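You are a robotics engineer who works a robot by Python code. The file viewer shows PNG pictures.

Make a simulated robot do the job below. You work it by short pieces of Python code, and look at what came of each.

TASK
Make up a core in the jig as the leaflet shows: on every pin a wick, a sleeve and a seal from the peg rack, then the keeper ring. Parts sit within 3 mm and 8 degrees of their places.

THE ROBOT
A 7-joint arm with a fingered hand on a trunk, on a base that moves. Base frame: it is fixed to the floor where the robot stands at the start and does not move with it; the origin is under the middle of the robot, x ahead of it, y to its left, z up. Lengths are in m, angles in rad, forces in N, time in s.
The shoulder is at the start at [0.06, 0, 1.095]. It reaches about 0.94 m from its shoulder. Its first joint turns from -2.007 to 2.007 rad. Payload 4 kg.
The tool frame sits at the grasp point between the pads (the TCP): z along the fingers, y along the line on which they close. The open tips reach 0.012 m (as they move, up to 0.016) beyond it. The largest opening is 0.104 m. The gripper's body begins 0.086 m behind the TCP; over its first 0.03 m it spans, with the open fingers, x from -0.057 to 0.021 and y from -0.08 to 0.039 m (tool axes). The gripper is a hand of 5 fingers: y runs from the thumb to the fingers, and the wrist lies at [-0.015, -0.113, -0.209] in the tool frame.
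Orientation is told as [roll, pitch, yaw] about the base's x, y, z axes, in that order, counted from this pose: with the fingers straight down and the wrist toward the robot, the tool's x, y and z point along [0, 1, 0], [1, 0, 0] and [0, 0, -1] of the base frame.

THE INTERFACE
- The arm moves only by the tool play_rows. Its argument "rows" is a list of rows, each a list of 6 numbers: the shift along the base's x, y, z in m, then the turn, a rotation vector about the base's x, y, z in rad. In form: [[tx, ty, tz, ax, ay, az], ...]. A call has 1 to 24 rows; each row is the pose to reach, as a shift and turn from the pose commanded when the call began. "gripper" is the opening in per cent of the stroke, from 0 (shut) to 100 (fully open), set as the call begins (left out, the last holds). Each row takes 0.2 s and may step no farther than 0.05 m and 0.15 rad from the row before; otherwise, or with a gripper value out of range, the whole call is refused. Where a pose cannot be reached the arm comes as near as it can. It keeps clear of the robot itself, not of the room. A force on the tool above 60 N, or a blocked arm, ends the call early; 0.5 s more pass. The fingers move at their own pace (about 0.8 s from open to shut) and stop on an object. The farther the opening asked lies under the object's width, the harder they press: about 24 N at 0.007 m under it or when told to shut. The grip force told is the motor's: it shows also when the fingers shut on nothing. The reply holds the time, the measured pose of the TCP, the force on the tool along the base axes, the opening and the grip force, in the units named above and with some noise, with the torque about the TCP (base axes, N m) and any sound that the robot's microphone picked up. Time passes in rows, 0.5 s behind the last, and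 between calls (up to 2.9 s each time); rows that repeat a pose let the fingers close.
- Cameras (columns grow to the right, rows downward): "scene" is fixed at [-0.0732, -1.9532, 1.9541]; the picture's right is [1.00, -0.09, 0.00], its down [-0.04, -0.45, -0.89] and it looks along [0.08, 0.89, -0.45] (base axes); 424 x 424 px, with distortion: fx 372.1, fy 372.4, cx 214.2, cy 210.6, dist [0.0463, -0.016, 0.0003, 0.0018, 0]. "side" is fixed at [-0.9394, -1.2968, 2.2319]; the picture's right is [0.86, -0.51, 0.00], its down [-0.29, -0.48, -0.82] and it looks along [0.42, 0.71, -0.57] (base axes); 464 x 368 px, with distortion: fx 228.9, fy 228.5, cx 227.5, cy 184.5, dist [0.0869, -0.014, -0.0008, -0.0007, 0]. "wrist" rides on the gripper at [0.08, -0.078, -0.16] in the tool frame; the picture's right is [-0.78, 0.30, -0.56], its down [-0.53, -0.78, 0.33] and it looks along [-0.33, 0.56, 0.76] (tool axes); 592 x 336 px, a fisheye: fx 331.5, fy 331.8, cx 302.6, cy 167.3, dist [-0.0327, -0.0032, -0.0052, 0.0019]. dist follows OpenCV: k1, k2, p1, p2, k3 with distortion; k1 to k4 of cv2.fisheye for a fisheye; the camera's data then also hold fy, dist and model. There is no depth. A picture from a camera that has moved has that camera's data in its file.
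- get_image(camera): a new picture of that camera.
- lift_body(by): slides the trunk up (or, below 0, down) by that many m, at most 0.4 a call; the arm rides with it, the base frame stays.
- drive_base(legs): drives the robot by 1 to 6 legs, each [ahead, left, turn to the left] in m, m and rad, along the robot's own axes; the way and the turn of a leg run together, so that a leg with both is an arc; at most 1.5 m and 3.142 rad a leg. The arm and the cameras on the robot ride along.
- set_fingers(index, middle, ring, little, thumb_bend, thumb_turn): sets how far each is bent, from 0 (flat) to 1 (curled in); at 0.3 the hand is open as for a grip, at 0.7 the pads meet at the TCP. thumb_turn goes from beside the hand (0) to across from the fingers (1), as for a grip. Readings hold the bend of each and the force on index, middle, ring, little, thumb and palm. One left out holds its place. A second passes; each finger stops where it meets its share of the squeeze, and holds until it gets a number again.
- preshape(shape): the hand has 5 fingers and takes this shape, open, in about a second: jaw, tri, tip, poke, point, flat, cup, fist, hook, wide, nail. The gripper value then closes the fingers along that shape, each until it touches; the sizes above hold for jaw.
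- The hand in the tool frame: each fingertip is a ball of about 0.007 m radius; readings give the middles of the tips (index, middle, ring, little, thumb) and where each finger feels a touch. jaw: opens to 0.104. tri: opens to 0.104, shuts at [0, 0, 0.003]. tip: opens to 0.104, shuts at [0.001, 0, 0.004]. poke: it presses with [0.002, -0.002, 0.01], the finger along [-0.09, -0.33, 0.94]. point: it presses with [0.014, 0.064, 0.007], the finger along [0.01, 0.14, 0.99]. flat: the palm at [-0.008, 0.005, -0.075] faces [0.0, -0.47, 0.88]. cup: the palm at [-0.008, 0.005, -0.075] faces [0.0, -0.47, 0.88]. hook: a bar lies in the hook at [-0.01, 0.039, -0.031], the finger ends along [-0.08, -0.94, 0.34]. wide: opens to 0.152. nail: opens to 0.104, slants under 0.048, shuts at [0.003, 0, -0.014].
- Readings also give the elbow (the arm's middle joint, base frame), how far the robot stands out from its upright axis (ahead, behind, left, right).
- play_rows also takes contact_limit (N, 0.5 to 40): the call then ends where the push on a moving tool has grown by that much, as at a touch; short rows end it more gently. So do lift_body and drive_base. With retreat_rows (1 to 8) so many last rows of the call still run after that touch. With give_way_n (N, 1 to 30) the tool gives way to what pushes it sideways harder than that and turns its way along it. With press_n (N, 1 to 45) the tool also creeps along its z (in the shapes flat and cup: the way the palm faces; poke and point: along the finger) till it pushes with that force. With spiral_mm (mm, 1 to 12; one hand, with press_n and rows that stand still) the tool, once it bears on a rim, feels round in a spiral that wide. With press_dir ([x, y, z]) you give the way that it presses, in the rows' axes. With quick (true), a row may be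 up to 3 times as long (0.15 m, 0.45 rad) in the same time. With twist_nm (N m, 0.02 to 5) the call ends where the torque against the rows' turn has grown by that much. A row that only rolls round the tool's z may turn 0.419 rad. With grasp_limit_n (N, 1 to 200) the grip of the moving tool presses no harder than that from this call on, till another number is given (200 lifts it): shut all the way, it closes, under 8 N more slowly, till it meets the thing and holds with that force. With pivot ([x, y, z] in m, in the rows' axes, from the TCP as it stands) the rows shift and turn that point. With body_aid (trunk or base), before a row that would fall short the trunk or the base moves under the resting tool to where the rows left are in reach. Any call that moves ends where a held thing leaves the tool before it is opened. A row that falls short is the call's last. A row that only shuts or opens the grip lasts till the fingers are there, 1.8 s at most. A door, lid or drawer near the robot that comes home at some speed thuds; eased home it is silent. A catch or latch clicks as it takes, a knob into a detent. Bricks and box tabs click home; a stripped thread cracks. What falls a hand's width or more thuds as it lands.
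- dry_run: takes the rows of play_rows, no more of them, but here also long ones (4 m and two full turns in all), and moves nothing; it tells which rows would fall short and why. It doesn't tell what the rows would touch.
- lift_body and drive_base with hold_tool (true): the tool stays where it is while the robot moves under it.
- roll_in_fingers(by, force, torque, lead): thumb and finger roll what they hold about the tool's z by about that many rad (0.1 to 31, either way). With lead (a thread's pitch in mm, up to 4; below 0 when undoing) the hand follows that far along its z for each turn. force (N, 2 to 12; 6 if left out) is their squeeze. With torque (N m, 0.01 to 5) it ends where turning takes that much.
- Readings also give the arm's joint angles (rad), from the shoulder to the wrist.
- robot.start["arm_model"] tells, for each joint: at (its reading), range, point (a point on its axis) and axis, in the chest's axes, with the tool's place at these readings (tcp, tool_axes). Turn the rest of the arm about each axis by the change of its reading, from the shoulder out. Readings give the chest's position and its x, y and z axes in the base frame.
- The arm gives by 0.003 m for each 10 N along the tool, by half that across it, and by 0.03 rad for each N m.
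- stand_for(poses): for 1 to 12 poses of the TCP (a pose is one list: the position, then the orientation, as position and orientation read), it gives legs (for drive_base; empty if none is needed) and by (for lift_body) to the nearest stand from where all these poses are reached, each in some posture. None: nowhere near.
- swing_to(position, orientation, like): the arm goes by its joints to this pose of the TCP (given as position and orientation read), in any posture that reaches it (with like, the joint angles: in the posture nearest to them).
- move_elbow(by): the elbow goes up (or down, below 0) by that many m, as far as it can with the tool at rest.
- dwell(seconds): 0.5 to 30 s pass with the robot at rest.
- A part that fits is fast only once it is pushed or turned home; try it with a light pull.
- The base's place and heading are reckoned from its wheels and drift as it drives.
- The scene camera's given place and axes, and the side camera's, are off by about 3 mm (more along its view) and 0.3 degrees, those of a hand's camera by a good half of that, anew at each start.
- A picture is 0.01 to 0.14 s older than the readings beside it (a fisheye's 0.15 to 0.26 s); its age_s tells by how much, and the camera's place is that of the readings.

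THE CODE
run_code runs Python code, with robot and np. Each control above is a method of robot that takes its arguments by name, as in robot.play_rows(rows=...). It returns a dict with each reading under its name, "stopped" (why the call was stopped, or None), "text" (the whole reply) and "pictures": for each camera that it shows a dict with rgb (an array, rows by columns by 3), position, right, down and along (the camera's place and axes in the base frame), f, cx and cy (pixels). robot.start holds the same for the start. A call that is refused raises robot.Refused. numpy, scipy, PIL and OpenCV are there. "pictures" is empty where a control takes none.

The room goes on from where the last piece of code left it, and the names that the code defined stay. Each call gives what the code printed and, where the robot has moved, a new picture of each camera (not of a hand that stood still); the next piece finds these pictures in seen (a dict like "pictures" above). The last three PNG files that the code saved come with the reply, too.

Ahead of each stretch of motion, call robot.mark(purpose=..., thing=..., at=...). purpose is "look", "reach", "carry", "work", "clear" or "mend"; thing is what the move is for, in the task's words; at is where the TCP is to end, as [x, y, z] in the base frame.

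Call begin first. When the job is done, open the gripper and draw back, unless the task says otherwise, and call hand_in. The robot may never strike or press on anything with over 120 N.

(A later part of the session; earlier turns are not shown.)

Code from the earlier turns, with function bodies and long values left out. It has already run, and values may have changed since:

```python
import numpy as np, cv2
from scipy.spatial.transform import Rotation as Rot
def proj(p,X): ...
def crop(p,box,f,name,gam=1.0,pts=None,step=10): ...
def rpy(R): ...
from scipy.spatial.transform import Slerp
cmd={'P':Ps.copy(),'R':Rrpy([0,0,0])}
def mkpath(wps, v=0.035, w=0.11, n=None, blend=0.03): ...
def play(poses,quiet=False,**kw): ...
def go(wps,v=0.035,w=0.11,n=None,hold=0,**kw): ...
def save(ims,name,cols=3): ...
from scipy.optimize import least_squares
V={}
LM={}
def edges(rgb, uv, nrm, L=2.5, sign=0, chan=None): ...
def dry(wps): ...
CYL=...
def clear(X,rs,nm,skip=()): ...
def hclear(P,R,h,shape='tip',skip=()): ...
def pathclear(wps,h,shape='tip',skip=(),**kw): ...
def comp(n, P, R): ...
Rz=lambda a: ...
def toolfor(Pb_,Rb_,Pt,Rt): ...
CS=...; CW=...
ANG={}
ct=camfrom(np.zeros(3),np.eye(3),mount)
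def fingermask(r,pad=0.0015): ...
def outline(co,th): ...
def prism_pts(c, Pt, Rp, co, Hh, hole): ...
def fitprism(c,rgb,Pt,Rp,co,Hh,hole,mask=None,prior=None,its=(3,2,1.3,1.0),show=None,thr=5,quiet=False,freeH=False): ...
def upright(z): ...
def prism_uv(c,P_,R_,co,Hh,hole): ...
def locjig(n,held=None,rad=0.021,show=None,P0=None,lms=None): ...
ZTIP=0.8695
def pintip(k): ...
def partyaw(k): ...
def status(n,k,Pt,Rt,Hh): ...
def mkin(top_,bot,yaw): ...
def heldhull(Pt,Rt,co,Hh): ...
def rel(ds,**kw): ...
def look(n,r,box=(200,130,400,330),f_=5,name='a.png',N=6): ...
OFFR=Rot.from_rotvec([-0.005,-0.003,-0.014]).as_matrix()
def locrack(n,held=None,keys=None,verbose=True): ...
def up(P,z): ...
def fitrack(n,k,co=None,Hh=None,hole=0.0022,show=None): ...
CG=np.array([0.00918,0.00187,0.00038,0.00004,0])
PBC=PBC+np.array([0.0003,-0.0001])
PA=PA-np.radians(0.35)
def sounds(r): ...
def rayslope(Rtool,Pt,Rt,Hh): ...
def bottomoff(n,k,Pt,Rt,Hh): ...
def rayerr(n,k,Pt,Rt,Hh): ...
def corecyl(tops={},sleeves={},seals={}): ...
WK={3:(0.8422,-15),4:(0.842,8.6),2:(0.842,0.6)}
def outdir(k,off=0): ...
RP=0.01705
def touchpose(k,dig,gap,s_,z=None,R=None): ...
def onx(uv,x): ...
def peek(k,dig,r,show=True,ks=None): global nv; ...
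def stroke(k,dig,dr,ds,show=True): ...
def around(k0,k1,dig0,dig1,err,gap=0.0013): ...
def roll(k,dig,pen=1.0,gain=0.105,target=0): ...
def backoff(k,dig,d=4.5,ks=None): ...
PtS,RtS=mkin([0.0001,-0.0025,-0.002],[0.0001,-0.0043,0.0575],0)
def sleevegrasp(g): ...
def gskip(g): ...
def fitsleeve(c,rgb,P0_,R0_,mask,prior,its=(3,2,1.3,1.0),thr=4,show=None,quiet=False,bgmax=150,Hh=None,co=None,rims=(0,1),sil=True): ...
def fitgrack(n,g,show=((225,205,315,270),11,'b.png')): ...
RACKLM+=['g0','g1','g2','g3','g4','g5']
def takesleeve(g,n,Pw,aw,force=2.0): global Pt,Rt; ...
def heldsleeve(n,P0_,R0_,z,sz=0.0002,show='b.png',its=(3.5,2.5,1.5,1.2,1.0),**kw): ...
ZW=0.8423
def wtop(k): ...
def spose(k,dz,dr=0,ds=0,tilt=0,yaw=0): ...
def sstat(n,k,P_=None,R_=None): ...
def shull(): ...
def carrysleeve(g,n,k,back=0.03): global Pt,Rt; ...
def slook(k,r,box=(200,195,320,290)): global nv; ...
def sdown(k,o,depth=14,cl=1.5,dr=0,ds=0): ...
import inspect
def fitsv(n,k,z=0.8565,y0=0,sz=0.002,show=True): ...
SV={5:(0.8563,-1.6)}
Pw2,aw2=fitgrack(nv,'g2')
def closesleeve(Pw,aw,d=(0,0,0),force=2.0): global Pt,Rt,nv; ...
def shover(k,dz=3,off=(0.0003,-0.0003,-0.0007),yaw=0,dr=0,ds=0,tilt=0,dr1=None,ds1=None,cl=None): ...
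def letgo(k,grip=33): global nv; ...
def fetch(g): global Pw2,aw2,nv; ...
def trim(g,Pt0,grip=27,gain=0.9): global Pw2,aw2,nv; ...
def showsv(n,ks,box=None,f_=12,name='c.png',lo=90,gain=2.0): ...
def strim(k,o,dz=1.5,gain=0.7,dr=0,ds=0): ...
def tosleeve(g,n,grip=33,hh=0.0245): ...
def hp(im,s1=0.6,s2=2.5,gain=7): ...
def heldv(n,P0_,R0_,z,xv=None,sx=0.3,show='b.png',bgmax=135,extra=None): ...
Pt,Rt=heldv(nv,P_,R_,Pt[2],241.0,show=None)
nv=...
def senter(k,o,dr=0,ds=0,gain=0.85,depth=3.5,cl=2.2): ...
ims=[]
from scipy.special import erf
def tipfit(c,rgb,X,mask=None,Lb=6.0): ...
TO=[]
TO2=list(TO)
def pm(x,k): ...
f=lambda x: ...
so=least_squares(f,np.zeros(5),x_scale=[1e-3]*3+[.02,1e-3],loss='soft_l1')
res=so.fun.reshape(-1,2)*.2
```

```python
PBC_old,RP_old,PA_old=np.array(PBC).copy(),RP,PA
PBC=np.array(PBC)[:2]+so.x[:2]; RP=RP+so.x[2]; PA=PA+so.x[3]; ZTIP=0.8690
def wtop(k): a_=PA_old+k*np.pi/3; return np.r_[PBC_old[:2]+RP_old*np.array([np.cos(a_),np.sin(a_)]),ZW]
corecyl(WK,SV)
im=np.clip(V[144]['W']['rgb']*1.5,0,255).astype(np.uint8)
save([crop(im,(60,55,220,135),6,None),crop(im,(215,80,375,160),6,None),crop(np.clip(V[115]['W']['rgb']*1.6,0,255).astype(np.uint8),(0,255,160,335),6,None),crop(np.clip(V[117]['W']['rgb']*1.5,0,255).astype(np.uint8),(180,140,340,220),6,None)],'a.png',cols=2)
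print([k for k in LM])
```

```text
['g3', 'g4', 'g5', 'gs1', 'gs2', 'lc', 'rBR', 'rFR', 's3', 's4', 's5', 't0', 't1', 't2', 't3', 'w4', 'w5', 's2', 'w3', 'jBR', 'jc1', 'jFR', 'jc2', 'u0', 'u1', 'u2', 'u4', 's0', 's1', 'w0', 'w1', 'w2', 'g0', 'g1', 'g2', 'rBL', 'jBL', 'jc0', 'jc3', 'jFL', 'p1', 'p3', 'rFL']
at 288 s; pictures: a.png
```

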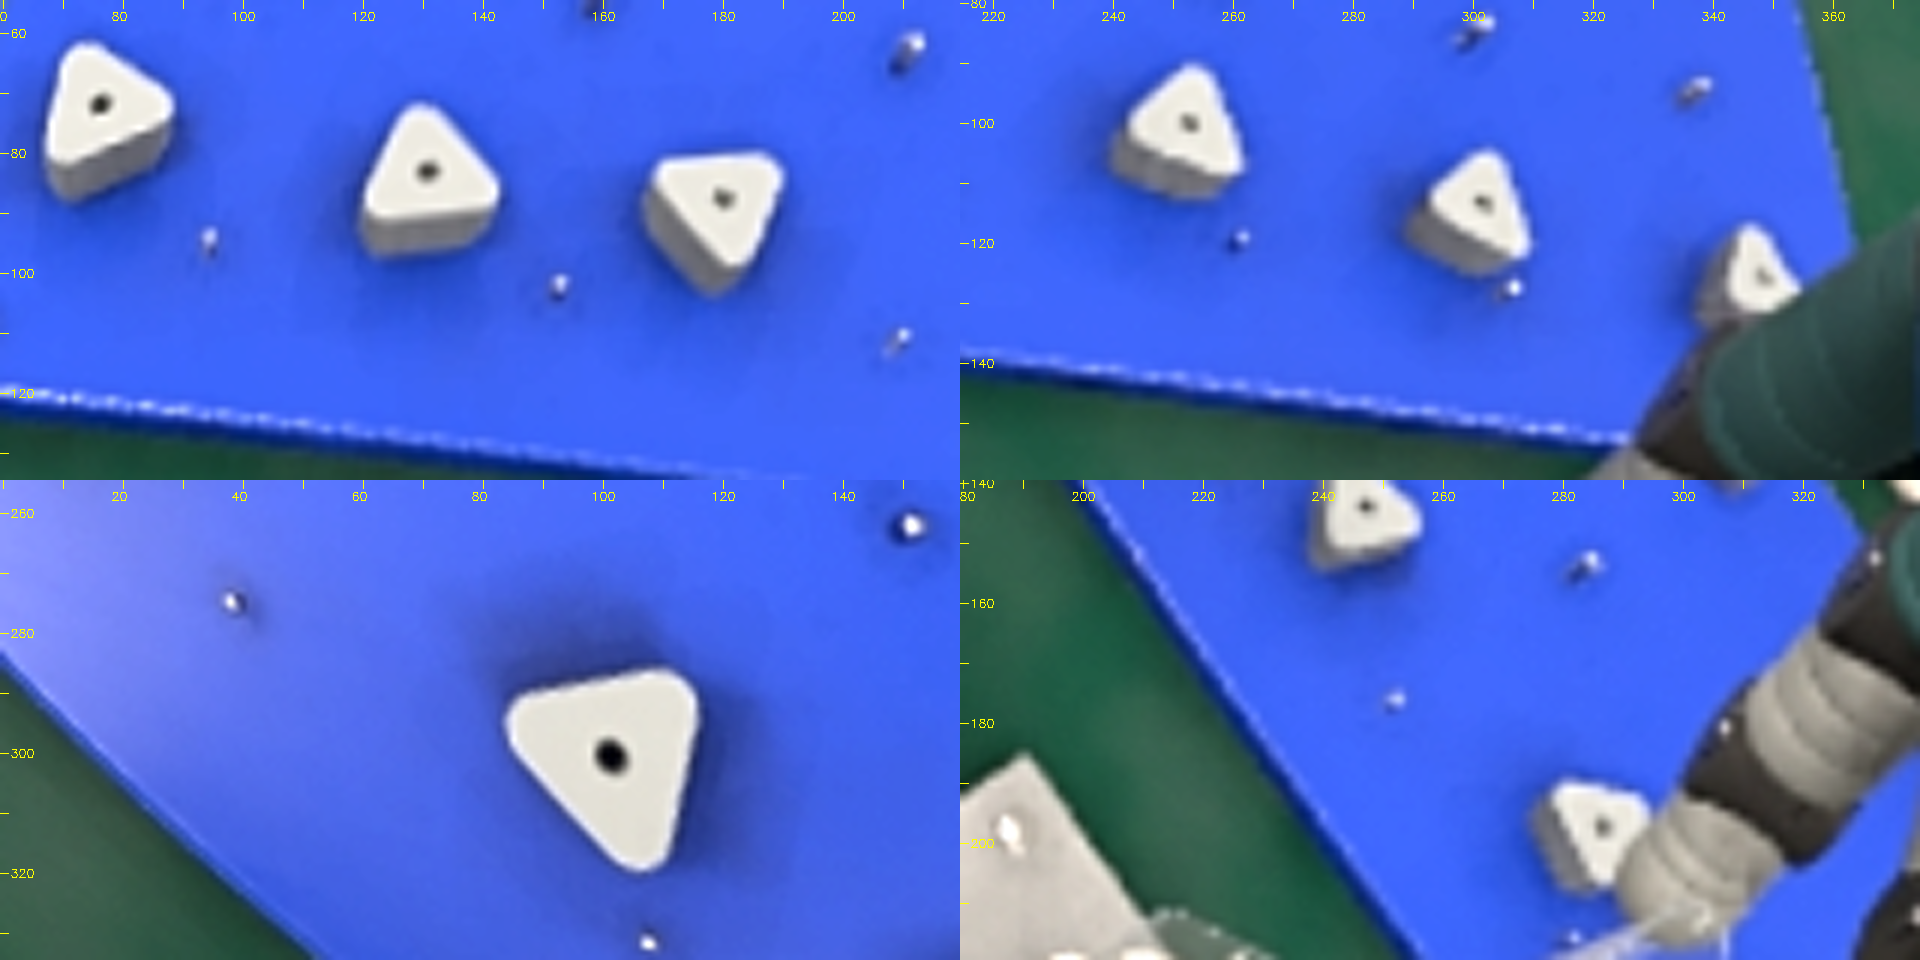

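```python
print({k:np.round(LM[k],4) for k in LM if k[0] in 'ut'})
def tri_(obs):
    so=least_squares(lambda X:np.concatenate([proj(V[n_]['c'],X)[0]-u for n_,u in obs]),[0.61,-0.1,0.79],x_scale=1e-3); return so.x,np.round(so.fun,1)
U2=tri_([(144,(210,110.3)),(115,(38,274.7)),(117,(252,176))]); U3=tri_([(144,(261.5,119)),(115,(107.5,331.5))]); print(U2,U3)
zu=(U2[0][2]+U3[0][2])/2
UP=[least_squares(lambda x:proj(V[144]['c'],np.r_[x,zu])[0]-u,[0.6,-0.1],x_scale=1e-3).x for u in((94.3,94.2),(152.8,101.8),(210,110.3),(261.5,119),(306.8,127.2))]; UP.append(2*UP[4]-UP[3]); print(np.round(UP,4),zu)
for i,u in enumerate(UP):
    CYL['u%d'%i]=(u,0.0012,zu+0.0008); d=(u-LM['s%d'%i][:2])*1e3; print(i,'peg from seal',np.round(np.linalg.norm(d),1),'dir',round(np.degrees(np.arctan2(d[1],d[0]))),'ANG',ANG['s%d'%i])
print({k:CYL[k] for k in('s0','table','jig','post1','fix')})
```

```text
{'t0': array([ 0.7211, -0.3593,  0.8575]), 't1': array([ 0.7286, -0.3751,  0.8574]), 't2': array([ 0.7185, -0.3897,  0.8575]), 't3': array([ 0.7009, -0.3883,  0.8574]), 'u0': array([ 0.634 , -0.3624,  0.8573]), 'u1': array([ 0.6255, -0.347 ,  0.8573]), 'u2': array([ 0.6079, -0.3466,  0.8575]), 'u4': array([ 0.6072, -0.3772,  0.8574])}
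(array([ 0.6079, -0.0935,  0.7898]), array([-0.2,  0.2,  0. ,  0.1,  0.4, -0.2])) (array([ 0.6141, -0.147 ,  0.7902]), array([ 0.1,  0.1, -0. , -0.1]))
[[ 0.5949  0.0142]
 [ 0.6014 -0.0396]
 [ 0.608  -0.0936]
 [ 0.6143 -0.147 ]
 [ 0.6208 -0.201 ]
 [ 0.6273 -0.2551]] 0.7899856471442419
0 peg from seal 25.3 dir -118 ANG 40.96651083482668
1 peg from seal 25.1 dir -108 ANG 22.870133954505583
2 peg from seal 34.6 dir -106 ANG -38.98471989929217
3 peg from seal 19.0 dir -132 ANG -5.515356107647069
4 peg from seal 14.5 dir -129 ANG -10.486888304376214
5 peg from seal 7.4 dir -176 ANG 8.022103375402708
{'s0': (array([0.6065, 0.0358]), 0.0115, 0.7985), 'table': ((0.7, -0.1), 1.0, 0.777), 'jig': (array([ 0.5002, -0.1344]), 0.072, 0.7885), 'post1': ((0.5657, -0.2716), 0.0033, 0.929), 'fix': ((0.519, -0.2955), 0.061, 0.795)}
at 288 s; pictures: none, as the robot has not moved
```

```python
HS=0.0123; HH=0.0088; ZS=0.7984
for i in range(6): CYL['s%d'%i]=(LM['s%d'%i][:2].copy(),0.0115,0.7985)
def inhand(rev): return mkin([0.0001,0.0008 if rev else -0.0020,0.0006],[0.0001,0.0008 if rev else -0.0020,0.0106],180 if rev else 0)
def sealgrasp(sk,a,rev,P=None): return toolfor(LM[sk] if P is None else P,Rz(np.radians(a)),*inhand(rev))
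def fitseal(n,sk,a,show=None,freeH=False):
    c=V[n]['c']; u=proj(c,LM[sk])[0].astype(int)
    P_,R_=fitprism(c,c['rgb'],LM[sk],Rz(np.radians(a)),CS,HH,0.00175,mask=fingermask(V[n]['r'],0.001),prior=upright(ZS),freeH=freeH,show=((u[0]-40,u[1]-30,u[0]+35,u[1]+32),13,'b.png'))
    a_=a+(np.degrees(np.arctan2(R_[1,0],R_[0,0]))-a+180)%360-180; print(sk,'d',np.round((P_-LM[sk])*1e3,2),'ang',round(a_,1),'was',round(a,1)); return P_,a_
def toseal(sk,a,rev,grip=33,hh=0.0245,run=True,z0=0.891):
    global nv
    Pg,Rg=sealgrasp(sk,a,rev); Pg=Pg+[0.0002,-0.0008,0.0008]; Rg=OFFR@Rg
    Rm=Slerp([0,1],Rot.from_matrix([cmd['R'],Rg])); dv=Pg-cmd['P']; dv[2]=0; u=dv/np.linalg.norm(dv); L=np.linalg.norm(dv); P0=cmd['P']
    wps=[(np.r_[(P0+0.004*u)[:2],max(z0,P0[2]+0.004)],cmd['R']),(np.r_[(P0+0.45*dv)[:2],0.893],Rm(0.45).as_matrix()),(np.r_[(P0+0.85*dv)[:2],0.862],Rm(0.88).as_matrix()),(up(Pg,0.032),Rg),(up(Pg,0.015),Rg)]
    cl=pathclear(wps+[(Pg,Rg)],hh,'tip',skip=[sk]); print(cl,pathclear(wps[:2],hh,'tip'),hclear(Pg,Rg,hh,'tip',[sk])[:3])
    if run and cl[0]>1.0 and dry(wps):
        robot.mark(purpose='reach',thing='seal',at=[float(x) for x in Pg])
        r=go(wps,v=0.022,hold=2,gripper=grip,quiet=True); print(r['stopped'],r['shape'],r['opening'],sounds(r)); nv+=1; look(nv,r,box=(220,150,380,290),f_=7); locrack(nv); return r
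cmd['P']=cmd['P']+np.array([0.0003,0.0015,0])
r=toseal('s4',ANG['s4'],False)
Pw,aw=fitseal(nv,'s4',ANG['s4'],freeH=True)
```

```text
(5.3, 'pin5', 'f1', 0, 38) (5.4, 'pin5', 'f1', 0, 14) [(11.3, 'u4', 't1'), (11.7, 'table', 'f1'), (28.6, 's5', 'curl')]
every row is in reach
None tip 0.0334 []
loc 145 [-0.4  1.1  0.5  5.   3.6  0.9] {'s1': [-0.1, 0.1], 's2': [-0.0, -0.1], 's3': [0.1, -0.0], 's4': [0.3, 0.4], 'g0': [0.2, -0.5], 'g1': [-0.1, 0.4], 'g2': [0.1, 0.1], 'g3': [-0.0, 0.1], 'g4': [-0.9, -0.7]} sd [0.15 0.12 0.29 2.21 2.03 0.94]
bad [] est-cmd [-0.8  0.2  0.2] [ 9. -1. 18.]
n [23 37 21  7 15] med px 0.13 bias [-0.27 -0.11] H 9.56 sd [0.05 0.07 0.1  1.99 1.99 8.34]
s4 d [ 0.12  0.22 -0.05] ang -11.1 was -10.5
at 291 s; pictures: scene, wrist, side, a.png, b.png
```

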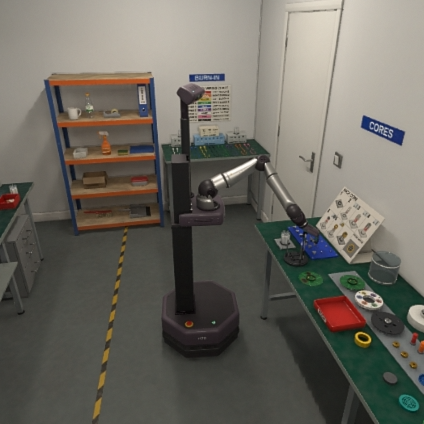

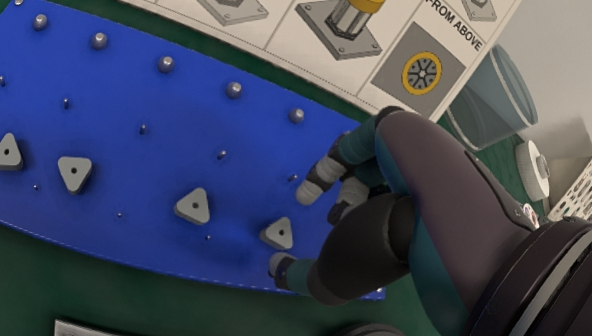

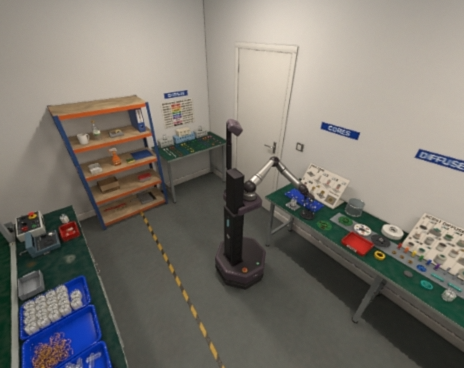

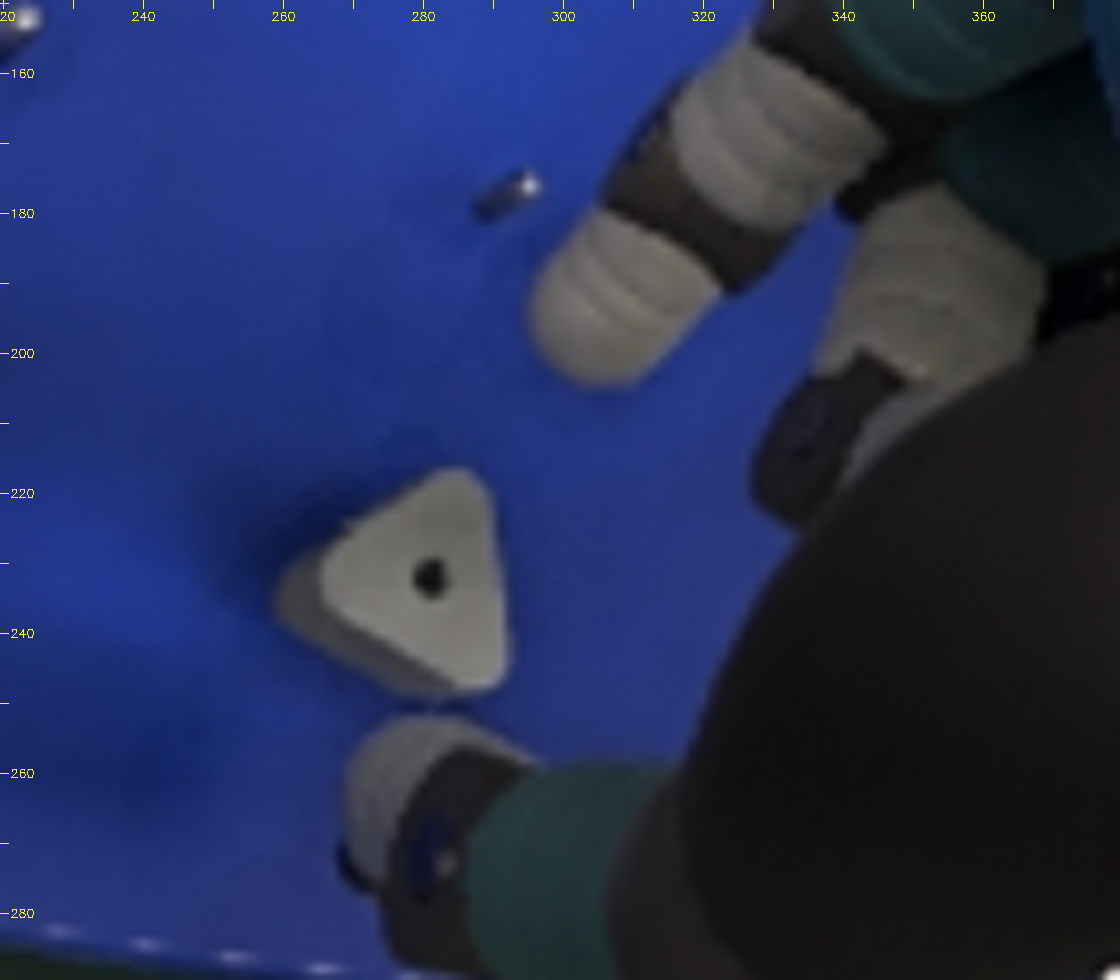

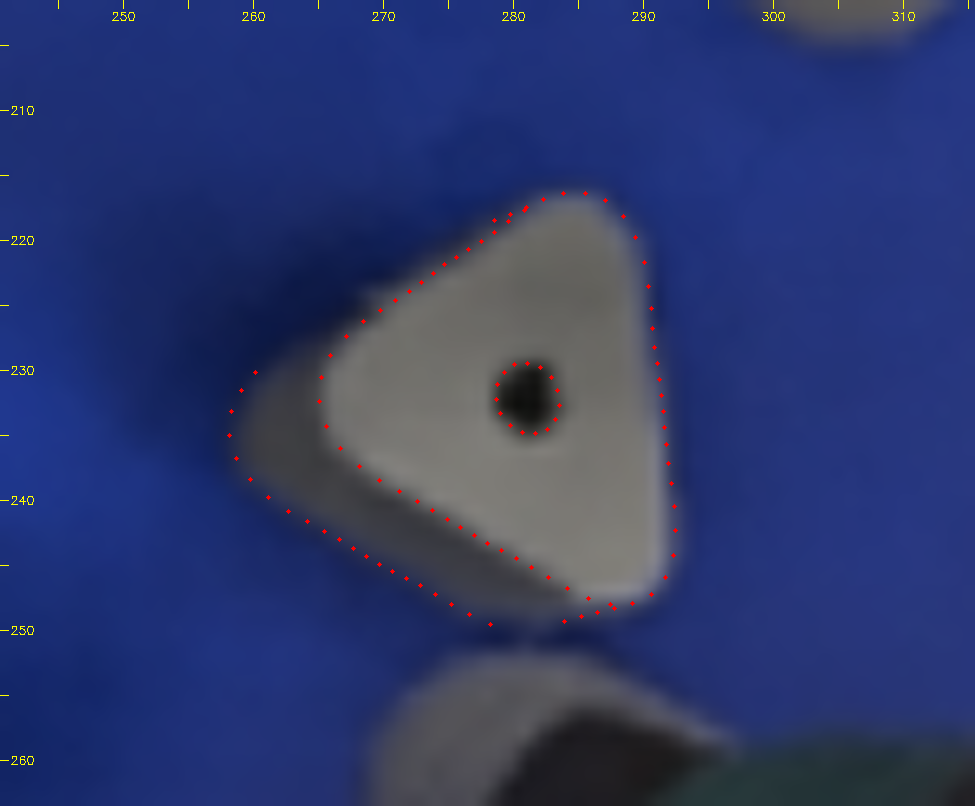

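```python
HH=0.0095
def sealstat(sk,a,rev):
    global Pw2,aw2
    Pw2,aw2=fitseal(nv,sk,a); Pt0=V[nv]['R'].T@(Pw2-V[nv]['P']); Rt0_=V[nv]['R'].T@Rz(np.radians(aw2)); r=V[nv]['r']
    print('in tool',np.round(Pt0*1e3,2),'yaw',round(np.degrees(np.arctan2(Rt0_[0,0],Rt0_[1,0])),1),r['fingertips'][0],r['fingertips'][4],r['finger forces']); return Pt0
def takeseal(sk,Pw,aw,rev,grip=None):
    global nv
    Pg0,Rg0=sealgrasp(sk,aw,rev,Pw); Pg,Rg=comp(nv,Pg0,Rg0); Pg=0.6*Pg+0.4*(Pg0+[0,-0.0006,0.001])
    kw=dict(gripper=grip) if grip else {}
    r=go([(Pg+[0,0,0.007],Rg),(Pg,Rg)],n=4,hold=2,contact_limit=3,quiet=True,**kw); print(r['stopped'])
    nv+=1; look(nv,r,name=None); locrack(nv); return sealstat(sk,aw,rev)
Pt0=takeseal('s4',Pw,aw,False)
```

```text
stopped in row 6: the force on the tool changed by as much as was asked; the commanded pose now lies on the row's line, as far along as the tool got
loc 146 [ 0.9  0.  -1.9  0.8  1.5  0.7] {'s2': [-0.0, -0.1], 's3': [0.0, 0.2], 's4': [0.1, 0.2], 'g1': [0.2, -0.0], 'g2': [0.1, 0.1], 'g3': [-0.0, 0.1], 'g4': [-0.7, -0.7]} sd [0.14 0.09 0.25 1.95 1.95 1.01]
bad [] est-cmd [ 0.9  0.3 -2.3] [ 7. -4. 17.]
n [23 28 22  8 15] med px 0.1 bias [-0.17 -0.32] H 9.5 sd [ 0.06  0.08  0.1   1.99  2.   10.37]
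s4 d [ 0.29  0.19 -0.04] ang -10.6 was -11.1
in tool [ 0.53 -1.71  0.63] yaw 0.6 [-0.0001, 0.0245, 0.0039] [0.0004, -0.0253, 0.0028] [0.0, 0.1, 0.1, 0.1, 0.1, 0.1]
at 292 s; pictures: scene, wrist, side, b.png
```

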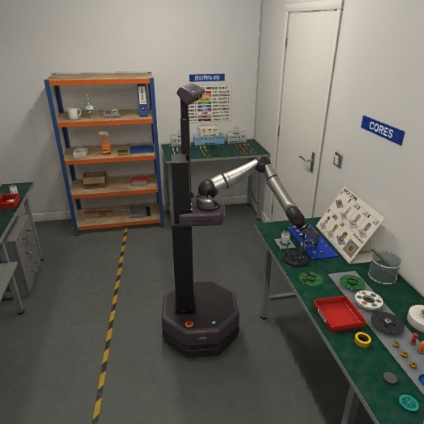

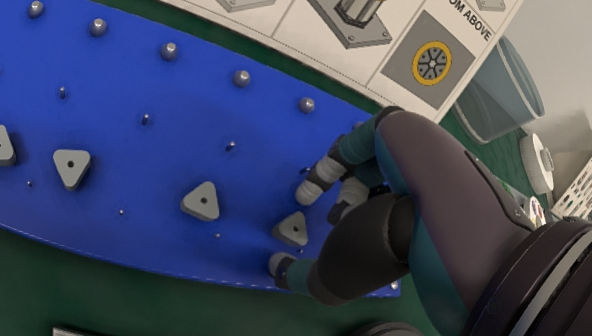

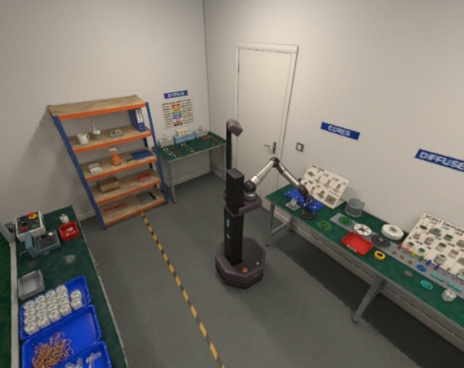

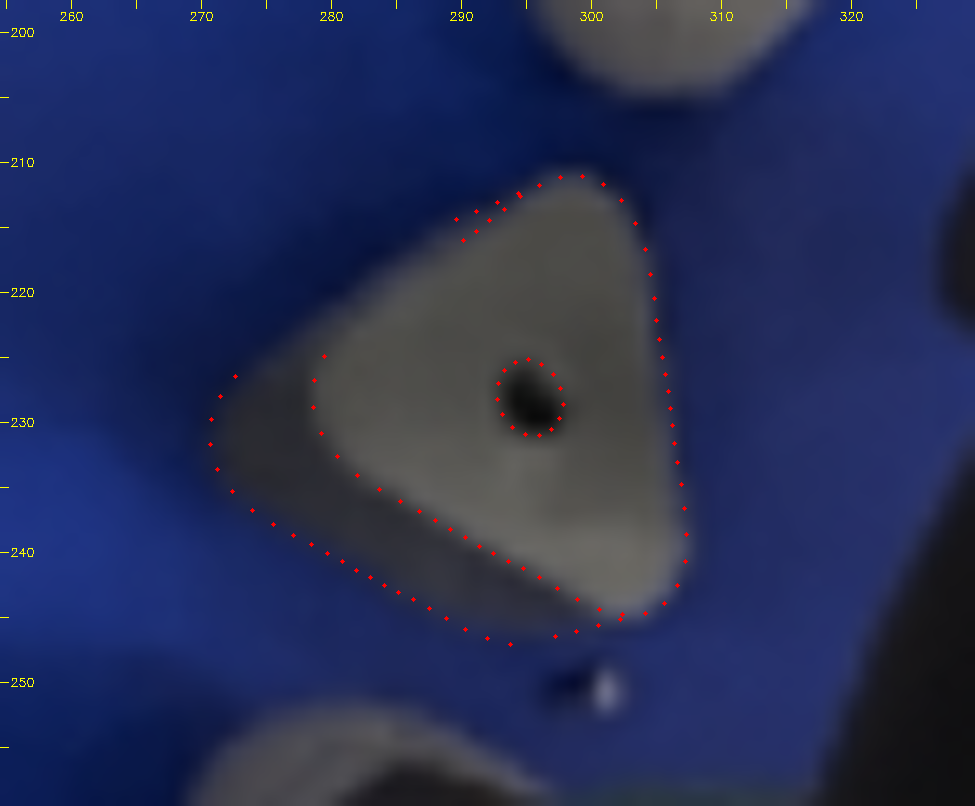

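```python
print(V[nv]['r']['text'])
def heldseal(n,P0_,R0_,z,sz=0.0002,stilt=0.06,its=(3.5,2.5,1.5,1.2,1.0),show=True,thr=4,mask=None):
    pr=lambda P_,R_:[(P_[2]-z)/sz,R_[0,2]/stilt,R_[1,2]/stilt]
    P_,R_=fitprism(ct,V[n]['W']['rgb'],P0_,R0_,CS,HH,0.00175,mask=fingermask(V[n]['r'],0.0006) if mask is None else mask,prior=pr,its=its,thr=thr,show=((255,198,325,260),14,'b.png') if show else None)
    print('held top',np.round(P_*1e3,2),'bottom',np.round((P_-HS*R_[:,2])*1e3,2),'tilt',np.round(np.degrees(R_[:2,2]),1),'yaw',round(np.degrees(np.arctan2(R_[0,0],R_[1,0])),1)); return P_,R_
def closeseal(sk,Pw,aw,d=(0,0,0),force=1.8):
    global nv,Pt,Rt
    r=rel([d]*2,gripper=0,grasp_limit_n=force,quiet=True); print(r['stopped'],r['opening'],r['finger forces'],r['fingertips'][0],r['fingertips'][4],sounds(r))
    if sk in RACKLM: RACKLM.remove(sk)
    CYL.pop(sk,None)
    nv+=1; look(nv,r,name=None); locrack(nv); Pt0=V[nv]['R'].T@(Pw-V[nv]['P']); Rt0_=V[nv]['R'].T@Rz(np.radians(aw)); print('before',np.round(Pt0*1e3,2))
    Pt,Rt=heldseal(nv,Pt0,Rt0_,Pt0[2]); return r
r=closeseal('s4',Pw2,aw2,d=(0,0,0.3))
```

```text
time_s: 292.4
position: [0.6308, -0.1907, 0.8013]
orientation: [-0.002, -0.006, -0.194]
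ft_force: [-0.6, 0.2, 0.0]
mean force: [0.52, -0.35, 2.28]
torque: [0.0, 0.0, 0.03]
opening: 0.0337
finger_force: 0.1
shape: tip
bend: [0.56, 0.93, 0.95, 0.96, 0.57, 1.0]
finger forces: [0.0, 0.1, 0.1, 0.1, 0.1, 0.1]
fingertips: [[-0.0001, 0.0245, 0.0039], [-0.0093, -0.0045, -0.0475], [-0.025, -0.0067, -0.0553], [-0.036, -0.0085, -0.0624], [0.0004, -0.0253, 0.0028]]
joint angles: [-0.225, 1.23, -0.927, 1.564, -1.169, -0.705, 1.67]
elbow: [0.3791, 0.0743, 1.2048]
joints allow a turn about the tool's z of: [0.349, -2.269]
trunk travel left (down, up): [-0.671, 0.319]
robot x, y, heading: [0.0017, -0.0054, -0.003]
stands out: [0.682, 0.276, 0.276, 0.276]
chest position: [0.002, 0.0009, 1.0907]
chest axes: [[1.0, 0.0, -0.002], [0.0, 1.0, -0.0004], [0.002, 0.0004, 1.0]]
stopped in row 6: the force on the tool changed by as much as was asked; the commanded pose now lies on the row's line, as far along as the tool got
None 0.0144 [2.0, 0.1, 0.1, 0.0, 1.9, 0.0] [0.0005, 0.0135, 0.0042] [-0.0003, -0.0163, 0.0026] []
loc 147 [ 1.   0.3 -1.9  4.6 -0.1  1.1] {'s2': [-0.1, 0.1], 's3': [0.1, 0.3], 'g0': [0.4, -0.7], 'g1': [-0.1, 0.3], 'g2': [0.1, 0.2], 'g3': [-0.0, -0.2], 'g4': [-0.7, -0.5]} sd [0.18 0.09 0.37 2.27 2.17 1.05]
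bad [] est-cmd [ 1.   0.6 -2.5] [10. -6. 17.]
before [ 0.22 -1.77  0.73]
n [18 15  7  1 15] med px 0.09 bias [-0.04 -0.01] H 9.5 sd [ 0.12  0.12  0.2  19.48 16.46 16.01]
held top [ 0.25 -2.25  0.72] bottom [ 0.2  -2.39 13.02] tilt [0.2 0.7] yaw 1.7
at 294 s; pictures: scene, wrist, side, b.png
```

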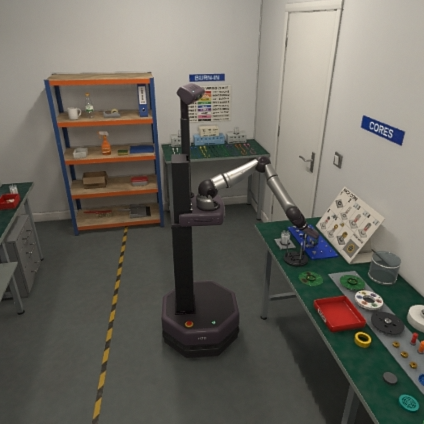

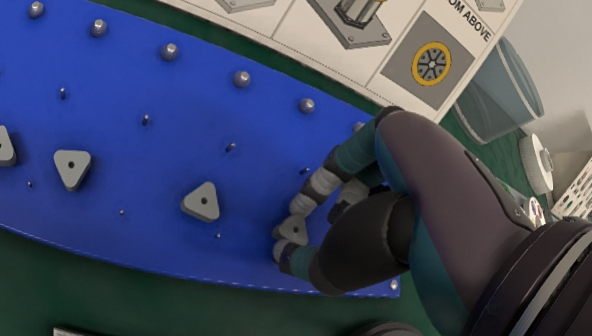

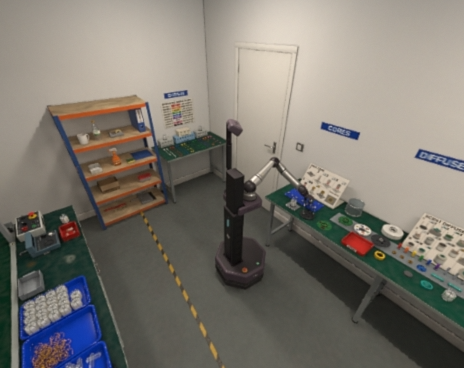

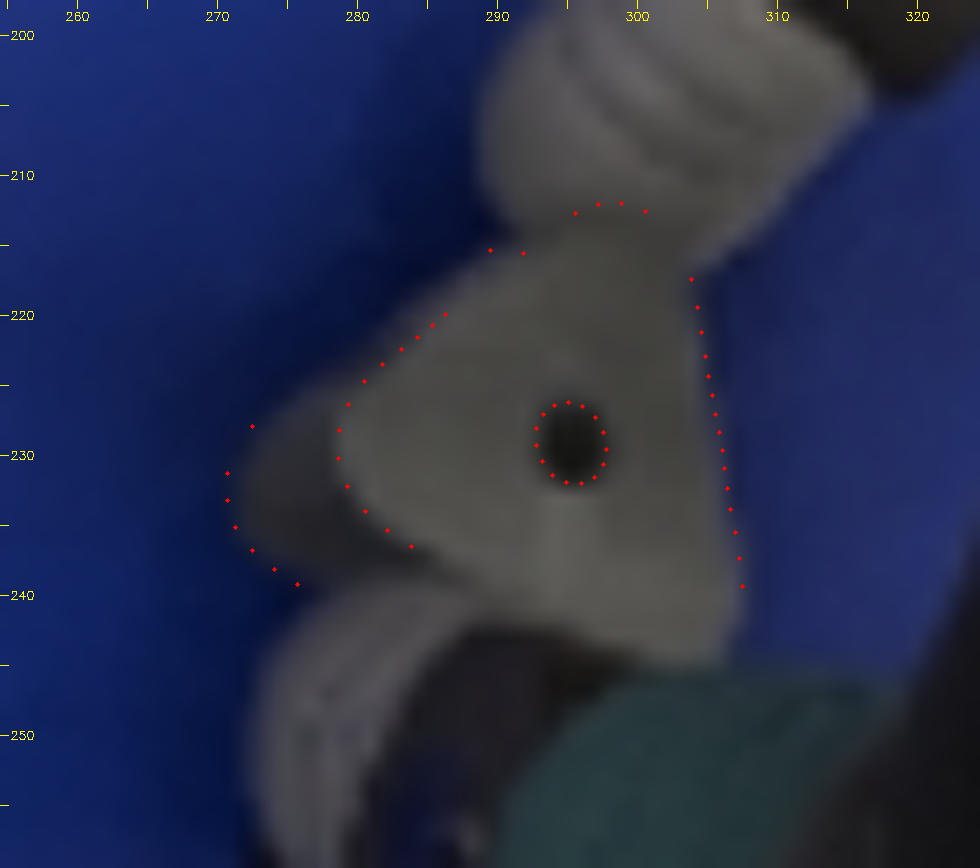

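```python
def sealyaw(k): return np.degrees(PA)+60*k+180
def sealpose(k,gap,yaw=0,ray=True,a=None):
    P,R=toolfor(pintip(k)+[0,0,HS],Rz(np.radians((sealyaw(k) if a is None else a)+yaw)),Pt,Rt)
    return (P-gap*1e-3*rayslope(R,Pt,Rt,HS) if ray else P+[0,0,gap*1e-3]),R
def sealhull(): return heldhull(Pt,Rt,CS,HS)
def seallook(k,r,refit=True,box=(245,180,335,270)):
    global nv,Pt,Rt
    nv+=1; look(nv,r,name=None,N=8); locjig(nv,held=sealhull(),rad=0.029)
    if refit: Pt,Rt=heldseal(nv,Pt,Rt,Pt[2])
    status(nv,k,Pt,Rt,HS); e=rayerr(nv,k,Pt,Rt,HS); c=V[nv]['c']
    pts=np.vstack([proj(c,np.array([pintip(j)-[0,0,z] for z in(0.001,0.004,0.007)])) for j in range(6)]); crop(V[nv]['W']['rgb'],box,11,'a.png',pts=pts); return e
def carryseal(k,gap=5,off=(0.0005,-0.0004,0.0002),a=None,run=True):
    Pp,Rp=sealpose(k,gap,a=a); Pp=Pp+off; Rp=OFFR@Rp; P1=sealpose(k,gap+7,a=a)[0]+off
    Pc,Rc=cmd['P'].copy(),cmd['R'].copy(); sl=Slerp([0,1],Rot.from_matrix([Rc,Rp])); dv=P1-Pc
    wps=[(up(Pc,0.016),Rc),(np.r_[(Pc+0.15*dv)[:2],Pc[2]+0.6*dv[2]],sl(0.2).as_matrix()),(np.r_[(Pc+0.5*dv)[:2],Pc[2]+1.04*dv[2]],sl(0.7).as_matrix()),(np.r_[(Pc+0.85*dv)[:2],P1[2]+0.003],Rp),(P1,Rp),(Pp,Rp)]
    cl=pathclear(wps[:-1],0.0155,'tip'); cs=min(clear(np.array([P+R@(Pt-0.004*Rt[:,2])]),np.array([0.0115]),['seal'],skip=('table','jig'))[0] for P,R in mkpath(wps[:-1],v=0.005)[3:]); print(cl,cs,hclear(Pp,Rp,0.0155)[:2])
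    if run and cl[0]>2 and cs[0]>2 and dry(wps):
        robot.mark(purpose='carry',thing='seal',at=[float(x) for x in sealpose(k,-8,ray=False,a=a)[0]])
        ps=mkpath(wps[:4],0.026,0.11); P_,R_=ps[-1]; ps+=[(0.4*P_+0.6*P1,Rp),(0.7*P1+0.3*Pp,Rp),(0.2*P1+0.8*Pp,Rp)]+[(Pp,Rp)]*3
        r=play(ps,quiet=True); print(r['stopped'],r['opening'],r['finger forces'],sounds(r)); return r,seallook(k,r)
cmd['P']=cmd['P']+np.array([0.0008,0.0003,-0.0016])
r,e=carryseal(2)
```

```text
(8.2, 'u4', 't1', 0, 37) (9.8, 'pin2', 'seal') [(12.3, 'pin1', 'f1'), (12.5, 'pin2', 't1')]
every row is in reach
None 0.0145 [1.9, 0.0, 0.0, 0.0, 2.0, 0.1] []
locjig 148 n [13 21 15  0  0  0  0  0  0  0] lm 13 med 0.15 d [-1.1 -0.1 -0.4  0.4  2.3  0.5] est-cmd [-0.8  0.6  0.6] [-0. -7. 20.]
n [20  6  5  4 13] med px 0.17 bias [ 0.37 -0.28] H 9.5 sd [ 0.14  0.14  0.2  21.39 24.62 23.8 ]
held top [ 0.4  -1.89  0.69] bottom [-1.58 -2.08 12.83] tilt [9.3 0.9] yaw -2.9
bottom-tip [-1.77  1.41  6.01] tilt [0.06  0.146] yaw err -4.2
gap 6.01 miss along the ray [-0.4  -2.35]
at 297 s; pictures: scene, wrist, side, b.png, a.png
```

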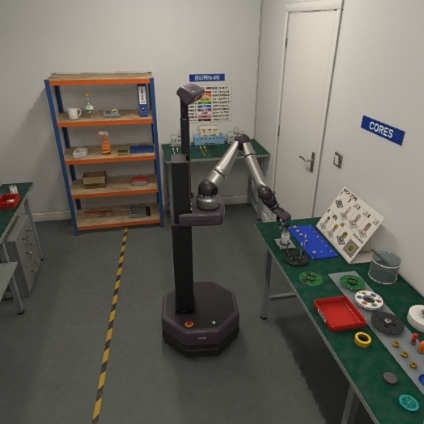

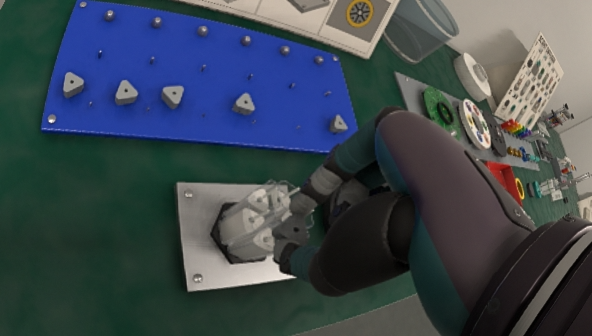

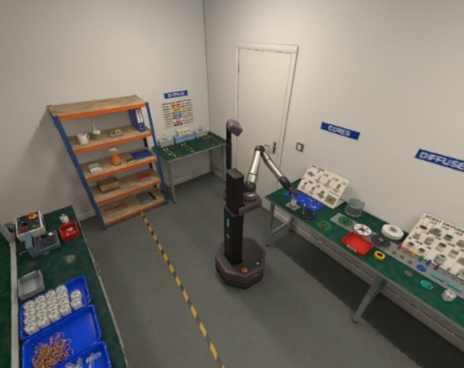

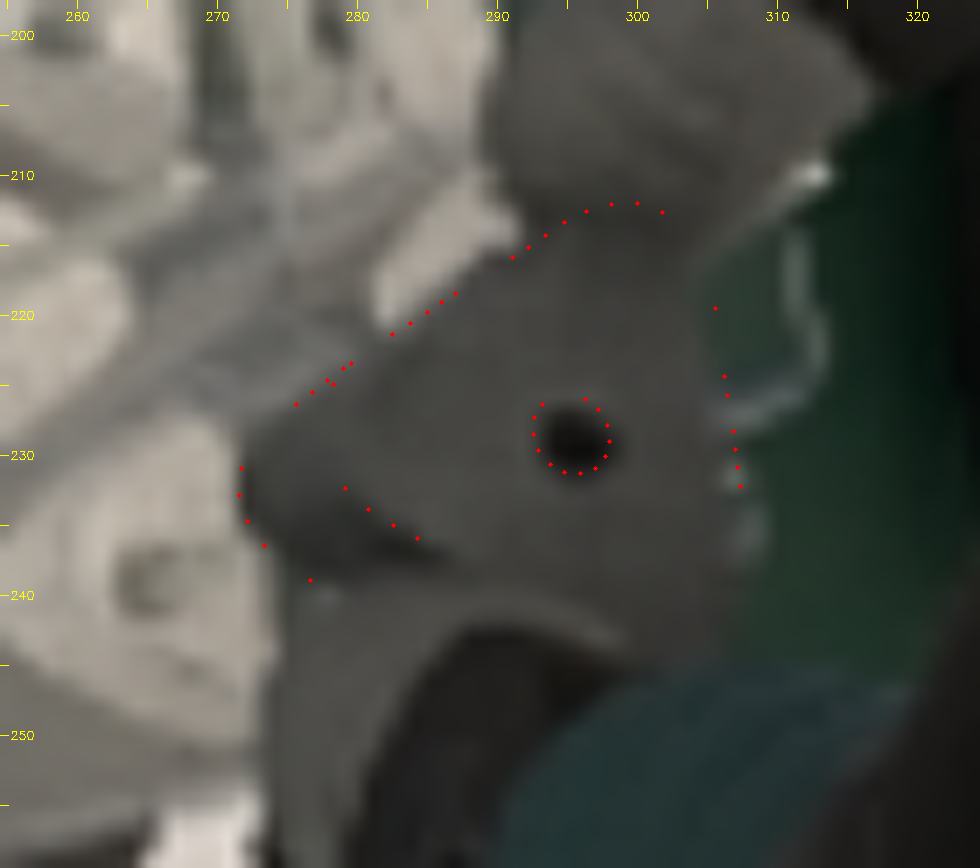

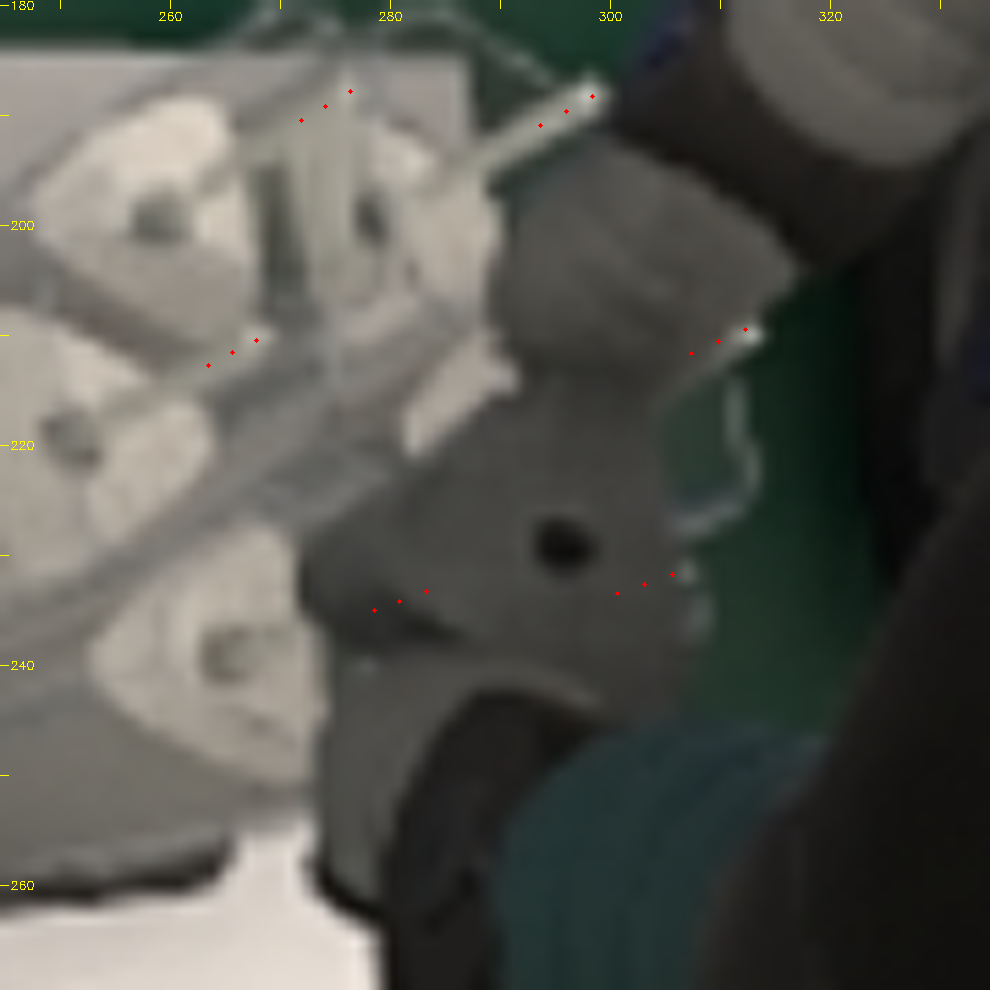

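```python
def holeuv(n,u0):
    g=V[n]['W']['rgb'].astype(float).mean(2); u=np.array(u0,float)
    for it in range(3):
        yy,xx=np.mgrid[int(round(u[1]))-6:int(round(u[1]))+7,int(round(u[0]))-6:int(round(u[0]))+7]; d=np.hypot(xx-u[0],yy-u[1]); G=g[yy,xx]; ring=(d>4.2)&(d<6)
        A=np.c_[np.ones(ring.sum()),xx[ring]-u[0],yy[ring]-u[1]]; co=np.linalg.lstsq(A,G[ring],rcond=None)[0]; bg=co[0]+co[1]*(xx-u[0])+co[2]*(yy-u[1]); w=np.clip(1-G/bg-0.12,0,0.4)*(d<4.3)
        u=np.array([(w*xx).sum(),(w*yy).sum()])/w.sum()
    return u
def track(n,P0_,u0):
    u=holeuv(n,u0); tgt=proj(ct,P0_)[0]+u-u0; x=least_squares(lambda x:proj(ct,np.r_[x,P0_[2]])[0]-tgt,P0_[:2],x_scale=1e-3).x; print('hole moved px',np.round(u-u0,2)); return np.r_[x,P0_[2]]
Pg_,Rg_=heldseal(147,V[147]['R'].T@(Pw2-V[147]['P']),V[147]['R'].T@Rz(np.radians(aw2)),0.00073,stilt=0.02,show=False); ug_=holeuv(147,proj(ct,Pg_)[0]); print(ug_-proj(ct,Pg_)[0],holeuv(146,proj(V[146]['c'],Pw2)[0])-proj(V[146]['c'],Pw2)[0])
def seallook(k,r,box=(245,180,335,270)):
    global nv,Pt,Rt
    nv+=1; look(nv,r,name=None,N=8); locjig(nv,held=sealhull(),rad=0.029); return sealshow(k,box)
def sealshow(k,box=(245,180,335,270)):
    global Pt,Rt
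    Pt,Rt=track(nv,Pg_,ug_),Rg_
    status(nv,k,Pt,Rt,HS); e=rayerr(nv,k,Pt,Rt,HS); c=V[nv]['c']
    pts=np.vstack([proj(c,np.array([pintip(j)-[0,0,z] for z in(0.001,0.004,0.007)])) for j in range(6)]); im=np.clip(255*(V[nv]['W']['rgb']/255.)**0.7,0,255).astype(np.uint8)
    a_=crop(im,box,10,None,pts=pts); b_=crop(im,box,10,None,pts=prism_uv(ct,Pt,Rt,CS,HH,0.00175)[0]); save([a_,b_],'a.png',cols=2); return e
e=sealshow(2)
```

```text
n [18 13  7  1 15] med px 0.09 bias [-0.05 -0.  ] H 9.5 sd [ 0.12  0.12  0.2  14.67 12.76 16.28]
held top [ 0.24 -2.26  0.73] bottom [ 0.21 -2.32 13.03] tilt [0.1 0.3] yaw 1.8
[0.1251 0.1508] [0.0436 0.5059]
hole moved px [ 0.32 -0.06]
bottom-tip [-1.18  2.91  5.82] tilt [-0.017  0.006] yaw err 0.5
gap 5.82 miss along the ray [ 0.16 -0.67]
at 297 s; pictures: a.png
```

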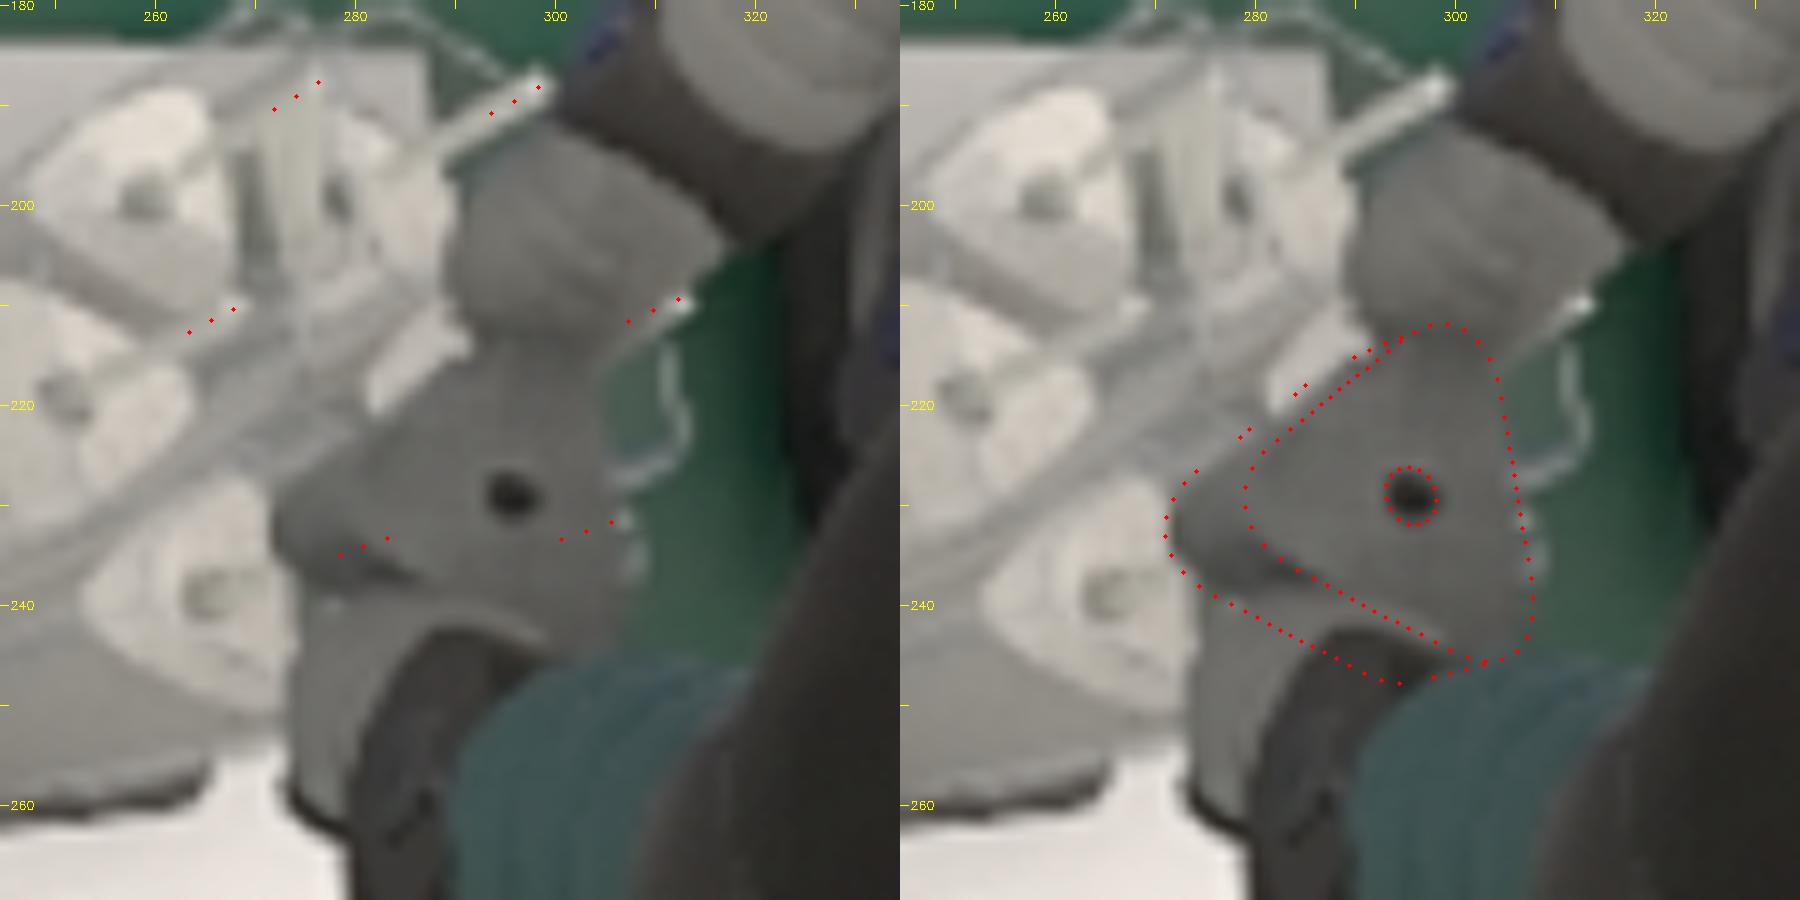

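```python
def sealthread(k,depth=6,cl=2.0,extra=(0,0)):
    b,sl,e=rayerr(nv,k,Pt,Rt,HS); g0=min(b[2],2.0); gs=([b[2]*0.45+0.8] if b[2]>3 else [])+[g0,0.4*g0]
    tg=[-g*sl for g in gs]+[np.array([0,0,-0.3]),np.array([0,0,-1.5])]+[np.array([0,0,-z]) for z in np.linspace(1.5,depth,max(2,int(depth/2.5)+1))[1:]]+[np.array([0,0,-depth])]*2
    r=rel([t_-b+np.r_[extra,0] for t_ in tg],contact_limit=cl,quiet=True); print(r['stopped'],r['ft_force'],r.get('mean force'),r['finger forces'],sounds(r)); return r,seallook(k,r)
r,e=sealthread(2,depth=6)
```

```text
gap 5.82 miss along the ray [ 0.16 -0.67]
None [-0.7, -0.2, 0.5] [0.24, 0.34, 0.01] [1.8, 0.0, 0.1, 0.0, 2.0, 0.0] []
locjig 149 n [13 21 15  0  0  0  0  0  0  0] lm 13 med 0.15 d [-1.3  0.1 -0.2  1.2  1.4  1.7] est-cmd [-0.5 -0.1  0.8] [ 1. -7. 20.]
hole moved px [0.08 0.17]
bottom-tip [ 0.18 -0.53 -5.85] tilt [-0.017  0.004] yaw err 0.5
gap -5.85 miss along the ray [-1.16  3.05]
at 299 s; pictures: scene, wrist, side, a.png
```

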